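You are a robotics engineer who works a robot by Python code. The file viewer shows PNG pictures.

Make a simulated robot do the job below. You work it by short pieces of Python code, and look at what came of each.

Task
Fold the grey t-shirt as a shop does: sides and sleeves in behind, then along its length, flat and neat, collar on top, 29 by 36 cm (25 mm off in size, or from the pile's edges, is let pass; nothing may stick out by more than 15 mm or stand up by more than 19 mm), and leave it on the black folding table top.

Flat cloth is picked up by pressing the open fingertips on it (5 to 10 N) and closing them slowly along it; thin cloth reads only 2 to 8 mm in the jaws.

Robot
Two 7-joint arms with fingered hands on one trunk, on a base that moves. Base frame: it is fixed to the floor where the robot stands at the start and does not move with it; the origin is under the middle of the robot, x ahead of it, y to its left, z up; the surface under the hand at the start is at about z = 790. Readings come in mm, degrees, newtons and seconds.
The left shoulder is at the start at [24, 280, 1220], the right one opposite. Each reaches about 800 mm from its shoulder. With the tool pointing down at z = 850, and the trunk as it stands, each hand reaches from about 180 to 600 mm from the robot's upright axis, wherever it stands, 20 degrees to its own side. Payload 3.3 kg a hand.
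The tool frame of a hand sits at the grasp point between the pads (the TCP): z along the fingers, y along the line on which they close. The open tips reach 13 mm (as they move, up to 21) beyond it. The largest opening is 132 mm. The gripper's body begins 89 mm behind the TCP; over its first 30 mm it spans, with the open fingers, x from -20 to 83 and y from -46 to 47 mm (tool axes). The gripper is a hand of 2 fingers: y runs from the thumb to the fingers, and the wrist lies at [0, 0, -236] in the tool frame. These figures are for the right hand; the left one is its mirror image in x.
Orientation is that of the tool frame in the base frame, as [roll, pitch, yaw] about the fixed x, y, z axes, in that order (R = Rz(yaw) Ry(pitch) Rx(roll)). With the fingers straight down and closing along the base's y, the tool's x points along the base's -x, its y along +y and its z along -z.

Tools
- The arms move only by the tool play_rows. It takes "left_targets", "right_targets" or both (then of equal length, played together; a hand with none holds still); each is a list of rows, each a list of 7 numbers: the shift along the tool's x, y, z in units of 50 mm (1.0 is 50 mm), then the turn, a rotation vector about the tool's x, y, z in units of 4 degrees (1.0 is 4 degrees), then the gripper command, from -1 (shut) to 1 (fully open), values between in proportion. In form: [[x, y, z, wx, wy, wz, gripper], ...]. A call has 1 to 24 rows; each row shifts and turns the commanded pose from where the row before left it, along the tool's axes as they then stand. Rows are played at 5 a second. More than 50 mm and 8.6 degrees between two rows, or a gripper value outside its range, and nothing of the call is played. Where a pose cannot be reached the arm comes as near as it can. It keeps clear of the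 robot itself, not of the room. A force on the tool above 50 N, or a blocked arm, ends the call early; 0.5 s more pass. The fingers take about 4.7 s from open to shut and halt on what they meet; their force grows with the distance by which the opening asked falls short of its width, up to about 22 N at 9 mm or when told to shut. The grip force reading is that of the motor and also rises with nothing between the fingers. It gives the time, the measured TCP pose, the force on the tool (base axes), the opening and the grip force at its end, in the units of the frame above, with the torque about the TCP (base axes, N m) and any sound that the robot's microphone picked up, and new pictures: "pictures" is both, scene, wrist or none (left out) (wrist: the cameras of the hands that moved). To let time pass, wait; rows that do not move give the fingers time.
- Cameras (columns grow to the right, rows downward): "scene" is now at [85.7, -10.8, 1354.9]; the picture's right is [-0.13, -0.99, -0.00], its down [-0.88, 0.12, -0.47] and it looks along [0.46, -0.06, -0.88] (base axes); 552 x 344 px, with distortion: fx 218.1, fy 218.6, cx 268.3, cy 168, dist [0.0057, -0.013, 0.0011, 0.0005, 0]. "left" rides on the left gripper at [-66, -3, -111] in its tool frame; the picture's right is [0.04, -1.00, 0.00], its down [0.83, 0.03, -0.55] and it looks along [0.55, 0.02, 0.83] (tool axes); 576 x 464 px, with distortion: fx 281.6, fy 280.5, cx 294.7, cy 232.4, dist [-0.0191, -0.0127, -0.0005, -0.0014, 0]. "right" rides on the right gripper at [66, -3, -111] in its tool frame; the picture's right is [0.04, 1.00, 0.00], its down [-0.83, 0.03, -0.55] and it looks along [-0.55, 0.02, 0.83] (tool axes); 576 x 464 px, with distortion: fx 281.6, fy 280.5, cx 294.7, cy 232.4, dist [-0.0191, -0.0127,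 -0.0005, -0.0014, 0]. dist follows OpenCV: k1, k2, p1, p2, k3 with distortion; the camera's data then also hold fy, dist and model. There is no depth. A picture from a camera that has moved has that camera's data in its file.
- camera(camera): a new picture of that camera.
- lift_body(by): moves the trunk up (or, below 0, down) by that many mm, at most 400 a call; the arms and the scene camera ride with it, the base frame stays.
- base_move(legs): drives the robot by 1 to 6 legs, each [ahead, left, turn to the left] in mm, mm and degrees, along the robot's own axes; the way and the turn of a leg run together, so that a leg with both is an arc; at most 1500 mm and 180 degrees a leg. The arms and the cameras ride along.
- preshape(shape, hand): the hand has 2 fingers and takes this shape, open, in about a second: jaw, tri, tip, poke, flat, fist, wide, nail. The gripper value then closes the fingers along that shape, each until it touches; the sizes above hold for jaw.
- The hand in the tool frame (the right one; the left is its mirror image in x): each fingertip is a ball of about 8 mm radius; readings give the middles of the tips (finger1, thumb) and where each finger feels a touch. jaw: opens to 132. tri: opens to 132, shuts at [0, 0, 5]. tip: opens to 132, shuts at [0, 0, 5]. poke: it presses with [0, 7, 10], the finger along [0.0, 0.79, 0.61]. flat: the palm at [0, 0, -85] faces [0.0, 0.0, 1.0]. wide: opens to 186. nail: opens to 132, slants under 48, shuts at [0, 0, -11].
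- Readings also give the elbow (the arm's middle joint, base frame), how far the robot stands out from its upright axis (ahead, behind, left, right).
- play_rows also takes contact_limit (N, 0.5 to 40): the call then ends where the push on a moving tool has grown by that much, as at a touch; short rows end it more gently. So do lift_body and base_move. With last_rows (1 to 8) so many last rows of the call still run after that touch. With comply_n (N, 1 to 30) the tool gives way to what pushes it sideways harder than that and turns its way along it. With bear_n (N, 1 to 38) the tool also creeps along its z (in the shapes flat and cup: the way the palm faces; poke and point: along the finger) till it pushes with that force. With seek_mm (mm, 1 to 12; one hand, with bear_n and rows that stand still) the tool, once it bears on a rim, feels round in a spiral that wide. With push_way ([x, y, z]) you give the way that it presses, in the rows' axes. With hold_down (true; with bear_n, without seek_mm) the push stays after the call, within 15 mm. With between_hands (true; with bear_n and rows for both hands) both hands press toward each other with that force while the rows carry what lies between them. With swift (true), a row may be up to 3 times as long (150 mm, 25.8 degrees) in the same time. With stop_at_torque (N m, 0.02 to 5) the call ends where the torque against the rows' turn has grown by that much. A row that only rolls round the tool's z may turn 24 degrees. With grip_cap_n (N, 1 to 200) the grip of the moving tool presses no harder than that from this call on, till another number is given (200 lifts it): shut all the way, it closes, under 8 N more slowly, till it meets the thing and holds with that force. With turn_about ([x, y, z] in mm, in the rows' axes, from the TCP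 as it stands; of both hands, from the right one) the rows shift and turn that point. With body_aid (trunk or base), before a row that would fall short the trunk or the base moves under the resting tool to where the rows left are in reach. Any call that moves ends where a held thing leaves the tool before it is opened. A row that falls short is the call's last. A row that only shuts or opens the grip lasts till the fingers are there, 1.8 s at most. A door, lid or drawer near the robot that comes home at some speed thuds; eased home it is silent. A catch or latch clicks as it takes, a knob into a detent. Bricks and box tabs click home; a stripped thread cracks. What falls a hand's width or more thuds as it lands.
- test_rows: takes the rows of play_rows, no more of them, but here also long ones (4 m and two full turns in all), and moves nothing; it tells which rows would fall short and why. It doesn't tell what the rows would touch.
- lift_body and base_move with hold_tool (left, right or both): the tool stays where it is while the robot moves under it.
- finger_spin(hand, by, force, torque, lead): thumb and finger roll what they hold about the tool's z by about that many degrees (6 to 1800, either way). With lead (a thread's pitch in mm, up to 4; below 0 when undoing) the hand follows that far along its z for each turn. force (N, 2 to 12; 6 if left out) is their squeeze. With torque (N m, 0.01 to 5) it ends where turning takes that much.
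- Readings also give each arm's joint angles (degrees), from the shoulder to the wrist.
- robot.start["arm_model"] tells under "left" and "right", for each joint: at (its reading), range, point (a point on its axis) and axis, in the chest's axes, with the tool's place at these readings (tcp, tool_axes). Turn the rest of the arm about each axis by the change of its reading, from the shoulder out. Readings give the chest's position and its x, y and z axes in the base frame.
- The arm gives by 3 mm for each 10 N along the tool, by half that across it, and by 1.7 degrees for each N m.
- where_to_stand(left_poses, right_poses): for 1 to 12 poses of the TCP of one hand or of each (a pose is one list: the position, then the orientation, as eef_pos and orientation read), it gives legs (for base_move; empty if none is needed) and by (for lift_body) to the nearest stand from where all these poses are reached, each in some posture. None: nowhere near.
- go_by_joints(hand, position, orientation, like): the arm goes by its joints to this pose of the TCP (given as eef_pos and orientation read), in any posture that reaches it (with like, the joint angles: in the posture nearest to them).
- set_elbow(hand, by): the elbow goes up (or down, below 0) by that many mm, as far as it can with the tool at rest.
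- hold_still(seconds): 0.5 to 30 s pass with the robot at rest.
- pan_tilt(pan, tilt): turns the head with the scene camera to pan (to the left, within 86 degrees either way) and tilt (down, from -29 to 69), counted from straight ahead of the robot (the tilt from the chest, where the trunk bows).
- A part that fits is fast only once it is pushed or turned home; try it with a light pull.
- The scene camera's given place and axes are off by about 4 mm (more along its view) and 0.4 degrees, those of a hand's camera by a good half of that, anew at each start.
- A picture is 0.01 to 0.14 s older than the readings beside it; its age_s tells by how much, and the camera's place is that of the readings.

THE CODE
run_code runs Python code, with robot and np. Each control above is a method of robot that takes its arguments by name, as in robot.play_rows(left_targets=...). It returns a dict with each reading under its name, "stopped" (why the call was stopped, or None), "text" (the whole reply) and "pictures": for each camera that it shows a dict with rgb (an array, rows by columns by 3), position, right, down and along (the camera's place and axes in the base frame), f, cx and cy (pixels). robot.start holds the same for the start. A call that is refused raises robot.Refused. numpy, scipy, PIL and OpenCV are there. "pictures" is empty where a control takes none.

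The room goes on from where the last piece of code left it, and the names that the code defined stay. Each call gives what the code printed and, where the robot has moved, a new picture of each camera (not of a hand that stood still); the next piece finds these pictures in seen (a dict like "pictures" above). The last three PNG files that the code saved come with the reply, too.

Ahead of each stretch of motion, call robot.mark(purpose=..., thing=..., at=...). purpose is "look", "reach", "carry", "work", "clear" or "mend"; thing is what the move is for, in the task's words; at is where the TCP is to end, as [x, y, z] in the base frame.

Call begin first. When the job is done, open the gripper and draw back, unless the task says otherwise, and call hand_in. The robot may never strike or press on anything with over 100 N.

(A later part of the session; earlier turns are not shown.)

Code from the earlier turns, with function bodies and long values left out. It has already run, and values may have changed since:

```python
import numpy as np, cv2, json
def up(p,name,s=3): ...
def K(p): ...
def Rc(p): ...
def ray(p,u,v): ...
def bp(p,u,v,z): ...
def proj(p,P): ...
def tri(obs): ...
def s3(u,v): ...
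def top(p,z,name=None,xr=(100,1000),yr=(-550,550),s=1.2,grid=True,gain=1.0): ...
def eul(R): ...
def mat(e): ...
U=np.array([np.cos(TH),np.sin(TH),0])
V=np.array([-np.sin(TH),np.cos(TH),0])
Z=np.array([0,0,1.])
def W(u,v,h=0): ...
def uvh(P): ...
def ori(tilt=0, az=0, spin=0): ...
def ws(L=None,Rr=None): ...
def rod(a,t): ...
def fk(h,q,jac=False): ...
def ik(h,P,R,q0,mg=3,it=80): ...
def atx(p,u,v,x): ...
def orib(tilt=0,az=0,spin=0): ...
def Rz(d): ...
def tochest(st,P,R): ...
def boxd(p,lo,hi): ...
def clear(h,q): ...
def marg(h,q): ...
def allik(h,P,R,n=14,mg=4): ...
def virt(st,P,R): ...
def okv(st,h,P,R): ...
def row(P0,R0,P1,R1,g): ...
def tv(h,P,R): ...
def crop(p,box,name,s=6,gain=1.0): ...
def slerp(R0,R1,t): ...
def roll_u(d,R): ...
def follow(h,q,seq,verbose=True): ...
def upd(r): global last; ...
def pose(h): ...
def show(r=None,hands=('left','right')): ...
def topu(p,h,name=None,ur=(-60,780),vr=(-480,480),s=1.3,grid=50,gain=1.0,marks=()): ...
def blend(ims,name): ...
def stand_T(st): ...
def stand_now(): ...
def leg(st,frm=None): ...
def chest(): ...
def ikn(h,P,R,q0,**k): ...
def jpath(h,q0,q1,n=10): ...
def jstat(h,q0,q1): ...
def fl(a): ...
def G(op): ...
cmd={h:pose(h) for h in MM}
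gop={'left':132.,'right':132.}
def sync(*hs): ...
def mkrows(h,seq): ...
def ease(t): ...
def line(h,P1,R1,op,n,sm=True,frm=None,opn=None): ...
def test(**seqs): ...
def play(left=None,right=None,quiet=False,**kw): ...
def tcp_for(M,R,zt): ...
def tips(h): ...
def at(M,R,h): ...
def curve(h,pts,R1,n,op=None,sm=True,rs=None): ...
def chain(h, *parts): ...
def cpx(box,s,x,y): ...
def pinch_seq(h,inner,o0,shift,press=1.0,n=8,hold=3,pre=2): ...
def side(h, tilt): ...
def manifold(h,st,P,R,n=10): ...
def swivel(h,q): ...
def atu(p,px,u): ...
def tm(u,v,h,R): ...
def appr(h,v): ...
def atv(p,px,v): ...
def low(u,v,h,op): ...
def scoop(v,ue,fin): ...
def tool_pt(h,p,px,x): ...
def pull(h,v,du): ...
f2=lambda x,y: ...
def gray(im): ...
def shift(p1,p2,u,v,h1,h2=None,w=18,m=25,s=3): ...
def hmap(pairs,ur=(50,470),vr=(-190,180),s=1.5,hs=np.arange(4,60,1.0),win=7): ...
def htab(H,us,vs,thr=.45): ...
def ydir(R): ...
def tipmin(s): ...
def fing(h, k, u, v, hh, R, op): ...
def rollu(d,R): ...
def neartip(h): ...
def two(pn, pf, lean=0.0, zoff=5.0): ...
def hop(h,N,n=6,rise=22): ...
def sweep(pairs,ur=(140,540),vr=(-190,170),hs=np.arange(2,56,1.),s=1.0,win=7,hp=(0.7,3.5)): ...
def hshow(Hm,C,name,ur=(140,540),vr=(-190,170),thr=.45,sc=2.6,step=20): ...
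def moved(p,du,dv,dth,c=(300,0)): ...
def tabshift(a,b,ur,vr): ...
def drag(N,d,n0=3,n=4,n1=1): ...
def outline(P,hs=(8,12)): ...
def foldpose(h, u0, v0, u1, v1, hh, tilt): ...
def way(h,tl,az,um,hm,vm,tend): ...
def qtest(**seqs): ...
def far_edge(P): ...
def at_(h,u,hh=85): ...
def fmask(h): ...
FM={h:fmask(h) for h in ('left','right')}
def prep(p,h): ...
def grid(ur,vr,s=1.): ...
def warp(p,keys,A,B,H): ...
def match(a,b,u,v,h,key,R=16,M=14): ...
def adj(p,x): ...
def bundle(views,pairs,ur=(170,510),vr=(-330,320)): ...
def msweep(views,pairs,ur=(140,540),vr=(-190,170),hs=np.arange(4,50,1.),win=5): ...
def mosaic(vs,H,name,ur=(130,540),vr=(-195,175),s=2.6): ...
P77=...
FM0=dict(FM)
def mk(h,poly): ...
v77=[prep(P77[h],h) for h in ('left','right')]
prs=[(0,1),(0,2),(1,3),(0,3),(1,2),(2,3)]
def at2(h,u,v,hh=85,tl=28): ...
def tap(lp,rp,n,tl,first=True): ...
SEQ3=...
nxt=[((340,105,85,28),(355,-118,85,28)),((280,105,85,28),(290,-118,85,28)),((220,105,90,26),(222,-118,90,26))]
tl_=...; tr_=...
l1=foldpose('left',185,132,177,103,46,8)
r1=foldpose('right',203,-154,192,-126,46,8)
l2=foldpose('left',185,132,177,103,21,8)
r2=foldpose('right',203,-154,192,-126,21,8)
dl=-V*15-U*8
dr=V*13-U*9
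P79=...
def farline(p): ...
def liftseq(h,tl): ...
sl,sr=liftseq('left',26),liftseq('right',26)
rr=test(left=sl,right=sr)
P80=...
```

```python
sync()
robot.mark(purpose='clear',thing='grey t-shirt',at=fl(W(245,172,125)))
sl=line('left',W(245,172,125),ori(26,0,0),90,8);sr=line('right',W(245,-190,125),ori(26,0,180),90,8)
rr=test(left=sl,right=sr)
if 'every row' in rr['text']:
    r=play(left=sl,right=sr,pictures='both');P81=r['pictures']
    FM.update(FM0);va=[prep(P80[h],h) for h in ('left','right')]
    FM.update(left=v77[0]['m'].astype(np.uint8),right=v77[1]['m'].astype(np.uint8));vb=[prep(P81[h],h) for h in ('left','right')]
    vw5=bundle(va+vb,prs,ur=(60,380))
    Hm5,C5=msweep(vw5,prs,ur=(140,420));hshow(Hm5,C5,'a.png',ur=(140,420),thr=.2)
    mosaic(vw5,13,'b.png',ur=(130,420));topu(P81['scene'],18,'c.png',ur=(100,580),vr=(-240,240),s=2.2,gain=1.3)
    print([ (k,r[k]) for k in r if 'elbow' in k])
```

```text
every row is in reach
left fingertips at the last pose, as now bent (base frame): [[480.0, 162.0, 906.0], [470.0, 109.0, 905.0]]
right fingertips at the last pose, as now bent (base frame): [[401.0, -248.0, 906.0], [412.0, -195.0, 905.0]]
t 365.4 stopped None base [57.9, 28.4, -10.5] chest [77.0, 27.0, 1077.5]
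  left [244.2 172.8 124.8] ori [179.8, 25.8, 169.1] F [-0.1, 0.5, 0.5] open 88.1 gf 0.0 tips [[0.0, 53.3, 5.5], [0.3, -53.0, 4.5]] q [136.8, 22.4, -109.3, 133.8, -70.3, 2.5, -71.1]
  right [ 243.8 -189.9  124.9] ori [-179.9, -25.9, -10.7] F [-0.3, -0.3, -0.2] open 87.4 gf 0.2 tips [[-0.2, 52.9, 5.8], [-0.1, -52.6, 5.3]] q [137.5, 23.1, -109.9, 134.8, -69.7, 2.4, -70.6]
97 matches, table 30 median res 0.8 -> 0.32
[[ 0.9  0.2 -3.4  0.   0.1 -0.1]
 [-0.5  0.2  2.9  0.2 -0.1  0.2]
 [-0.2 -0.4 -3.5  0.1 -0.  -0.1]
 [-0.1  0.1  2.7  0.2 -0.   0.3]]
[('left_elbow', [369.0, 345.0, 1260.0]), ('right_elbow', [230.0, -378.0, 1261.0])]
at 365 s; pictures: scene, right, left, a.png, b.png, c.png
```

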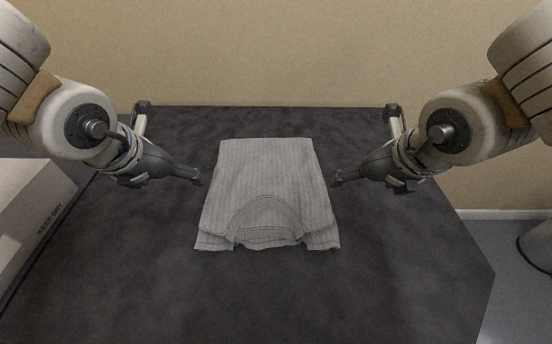

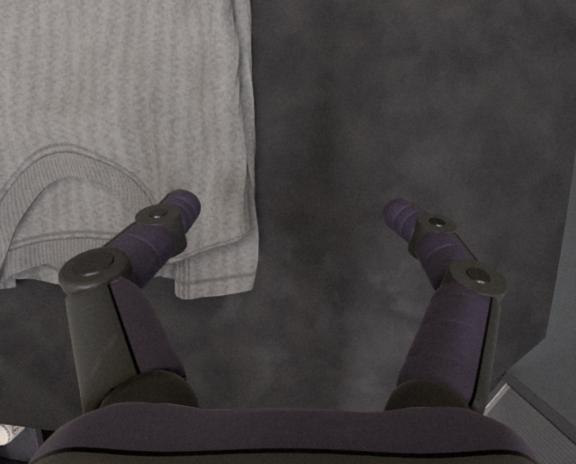

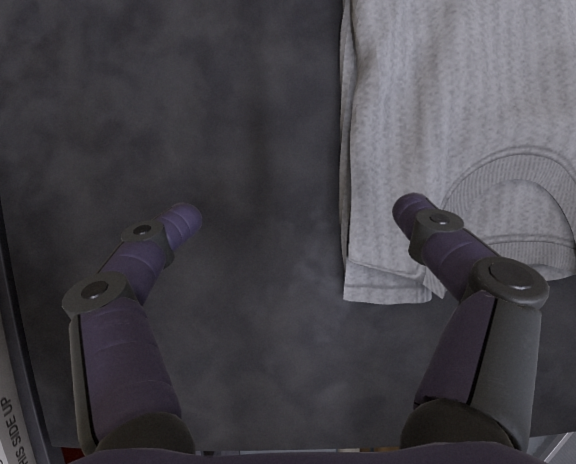

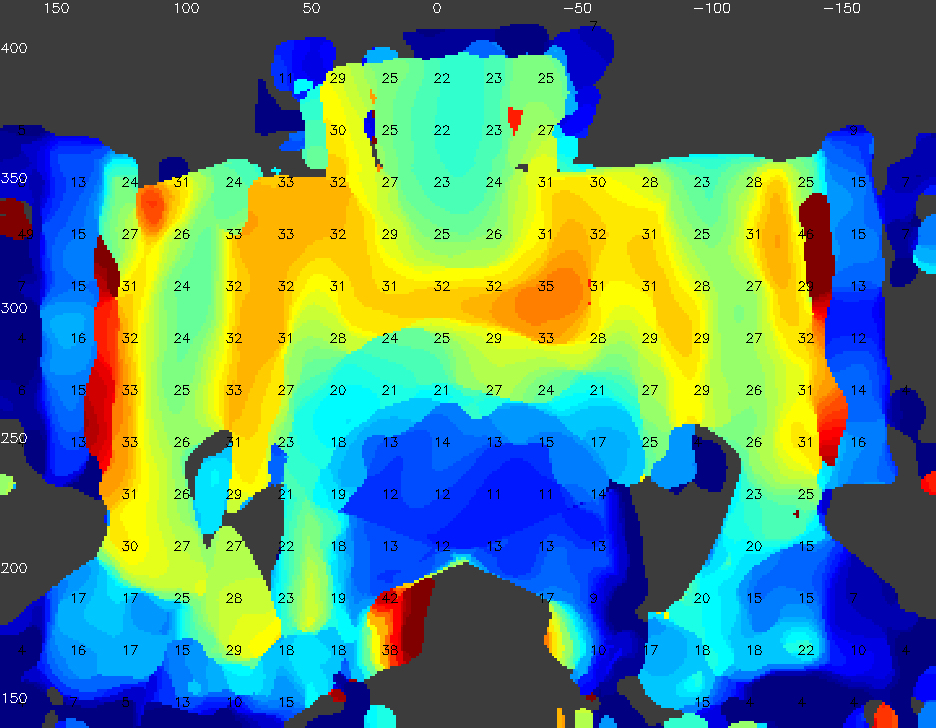

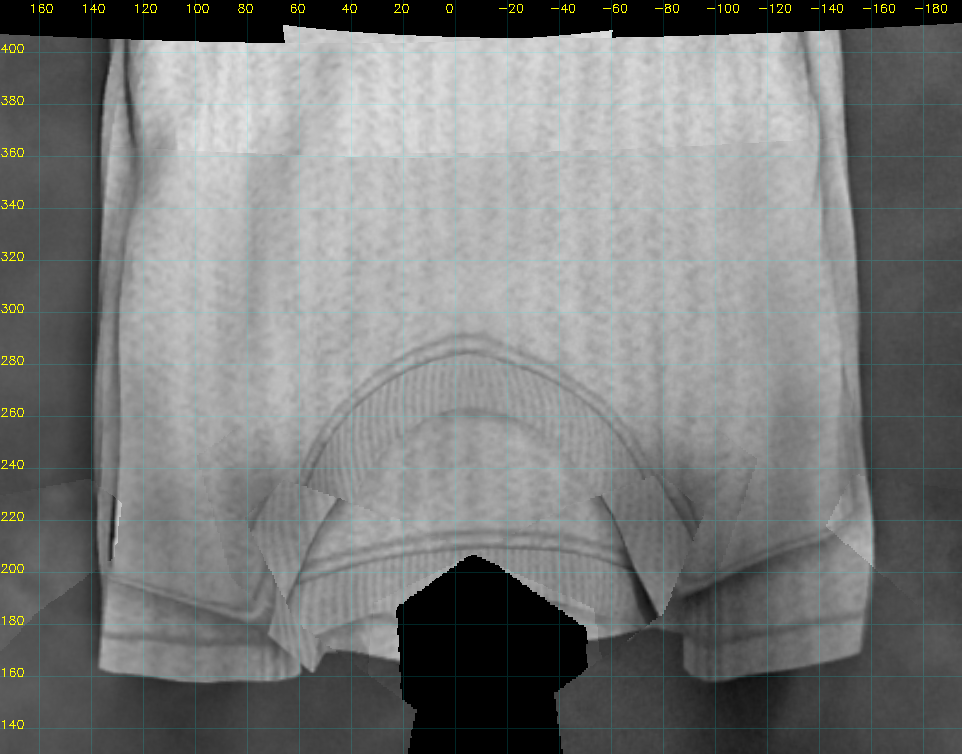

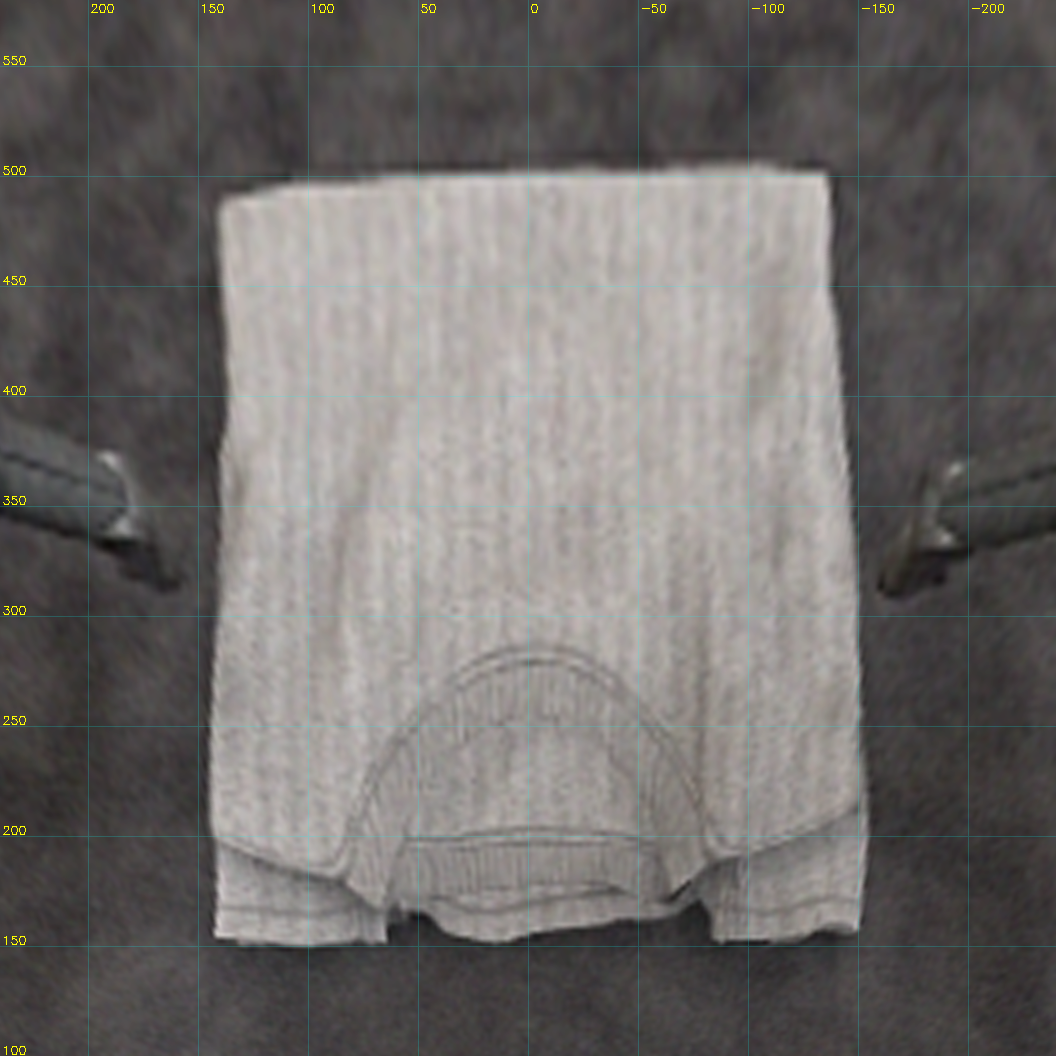

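```python
sync()
robot.mark(purpose='clear',thing='grey t-shirt',at=fl(W(235,205,215)))
sl=line('left',W(235,205,215),ori(24,0,0),132,8);sr=line('right',W(235,-225,215),ori(24,0,180),132,8)
rr=test(left=sl,right=sr)
def rect(p,h=16):
    im=topu(p,h,None,(120,540),(-185,185),2,0).astype(np.float32).mean(2);im=cv2.GaussianBlur(im,(0,0),1)
    n,lab=cv2.connectedComponents((im>108).astype(np.uint8));m=(lab==lab[420,370]).astype(np.uint8)
    c=max(cv2.findContours(m,cv2.RETR_EXTERNAL,cv2.CHAIN_APPROX_NONE)[0],key=len);(cx,cy),(w,hh),a=cv2.minAreaRect(c)
    return round(w/2,1),round(hh/2,1),round(a,1),[round(float(m[int((540-u)*2)].sum())/2) for u in (175,220,280,340,400,470)]
if 'every row' in rr['text']:
    r=play(left=sl,right=sr,pictures='scene');a=r['pictures']['scene'];print(rect(P81['scene']),rect(a))
    upd(robot.hold_still(seconds=6));b=robot.camera(camera='scene')['pictures']['scene'];print(rect(b))
    up(b,'a.png',2);crop(b,(180,125,355,265),'b.png',6,1.2)
```

```text
every row is in reach
left fingertips at the last pose, as now bent (base frame): [[482.0, 221.0, 996.0], [462.0, 117.0, 996.0]]
right fingertips at the last pose, as now bent (base frame): [[381.0, -306.0, 996.0], [401.0, -202.0, 995.0]]
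t 367.4 stopped None base [57.9, 28.4, -10.5] chest [76.4, 27.1, 1078.5]
  left [235.5 204.7 215.5] ori [-180.0, 24.2, 169.0] F [0.2, 0.3, 0.7] open 132.0 gf 0.0 tips [[0.5, 73.9, 4.3], [-0.6, -75.5, 5.3]] q [152.1, 31.1, -108.4, 128.4, -71.8, 22.2, -84.1]
  right [ 235.8 -224.6  215.2] ori [179.7, -23.8, -10.9] F [0.0, 0.1, -0.6] open 132.0 gf 0.2 tips [[-0.4, 73.3, 4.6], [-0.6, -74.7, 4.4]] q [150.8, 32.1, -106.5, 128.5, -74.3, 22.5, -84.3]
(332.0, 296.9, 88.3, [11, 242, 256, 280, 278, 276]) (351.0, 299.0, 89.1, [44, 226, 264, 283, 278, 276])
(350.6, 299.4, 89.4, [50, 238, 267, 280, 278, 276])
at 373 s; pictures: scene, right, left, a.png, b.png
```

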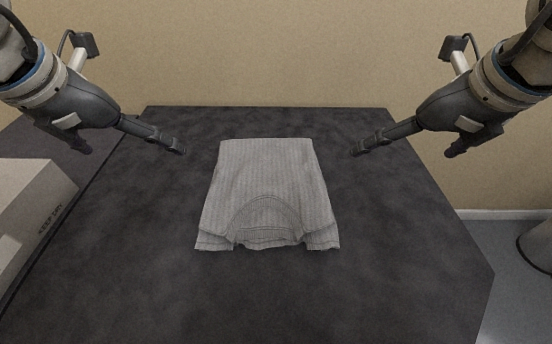

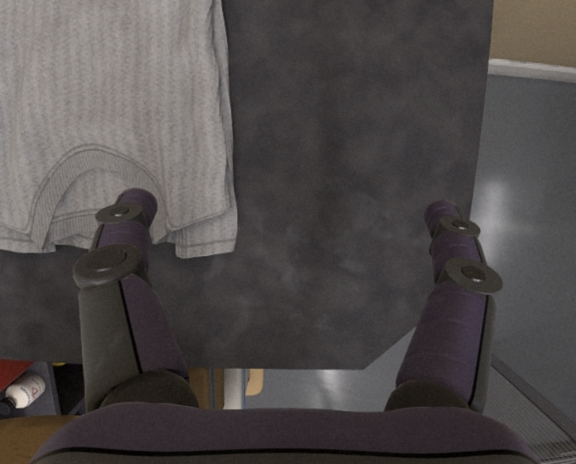

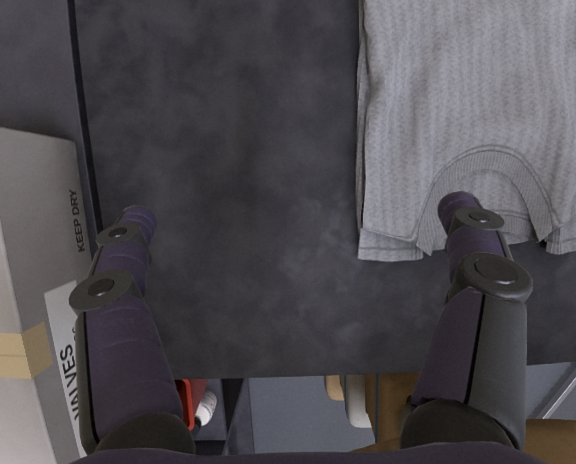

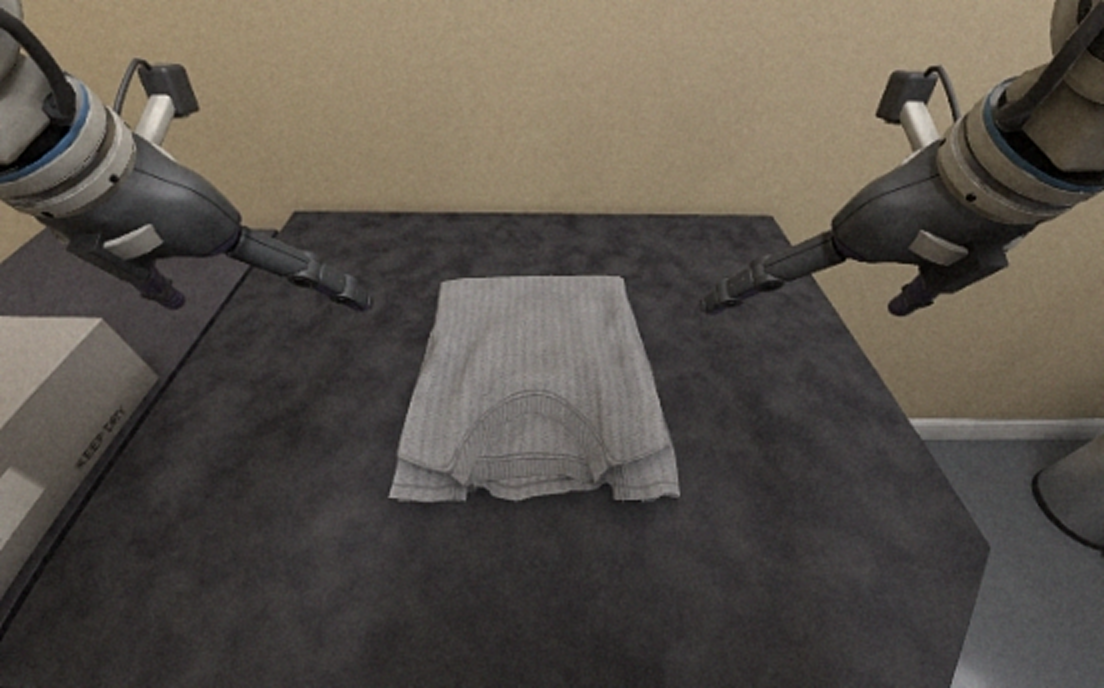

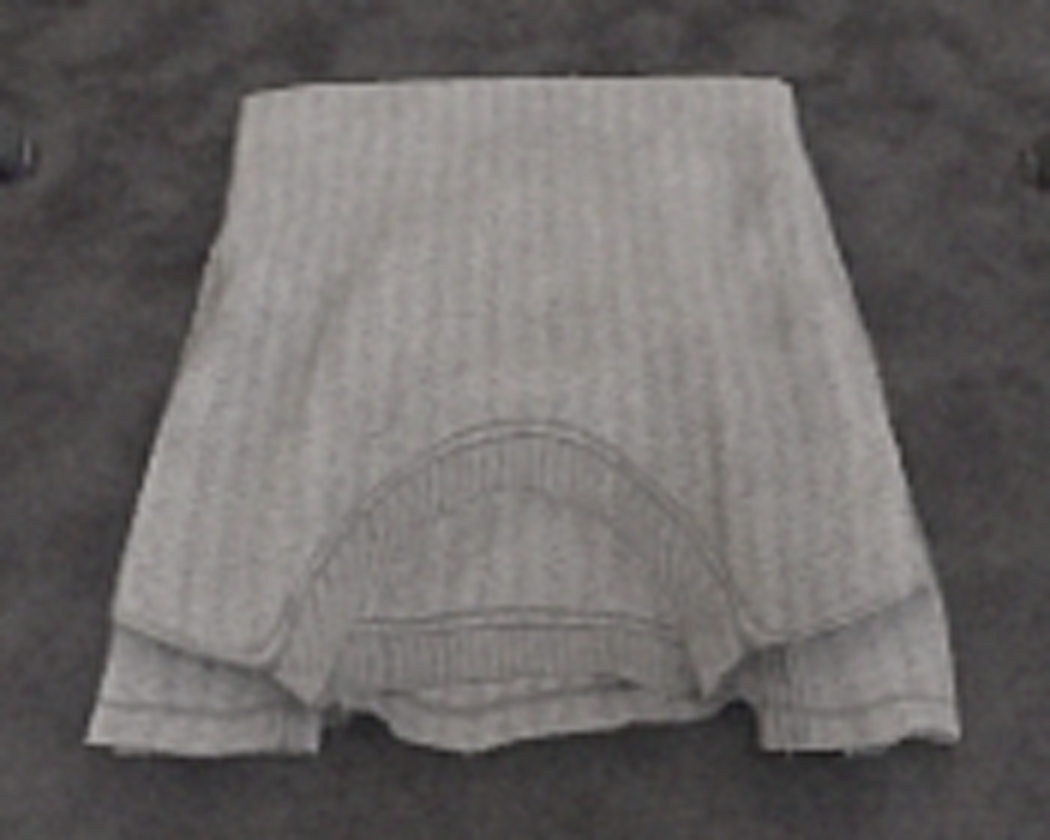

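Request:
hand_in()

```text
Handed in.
```

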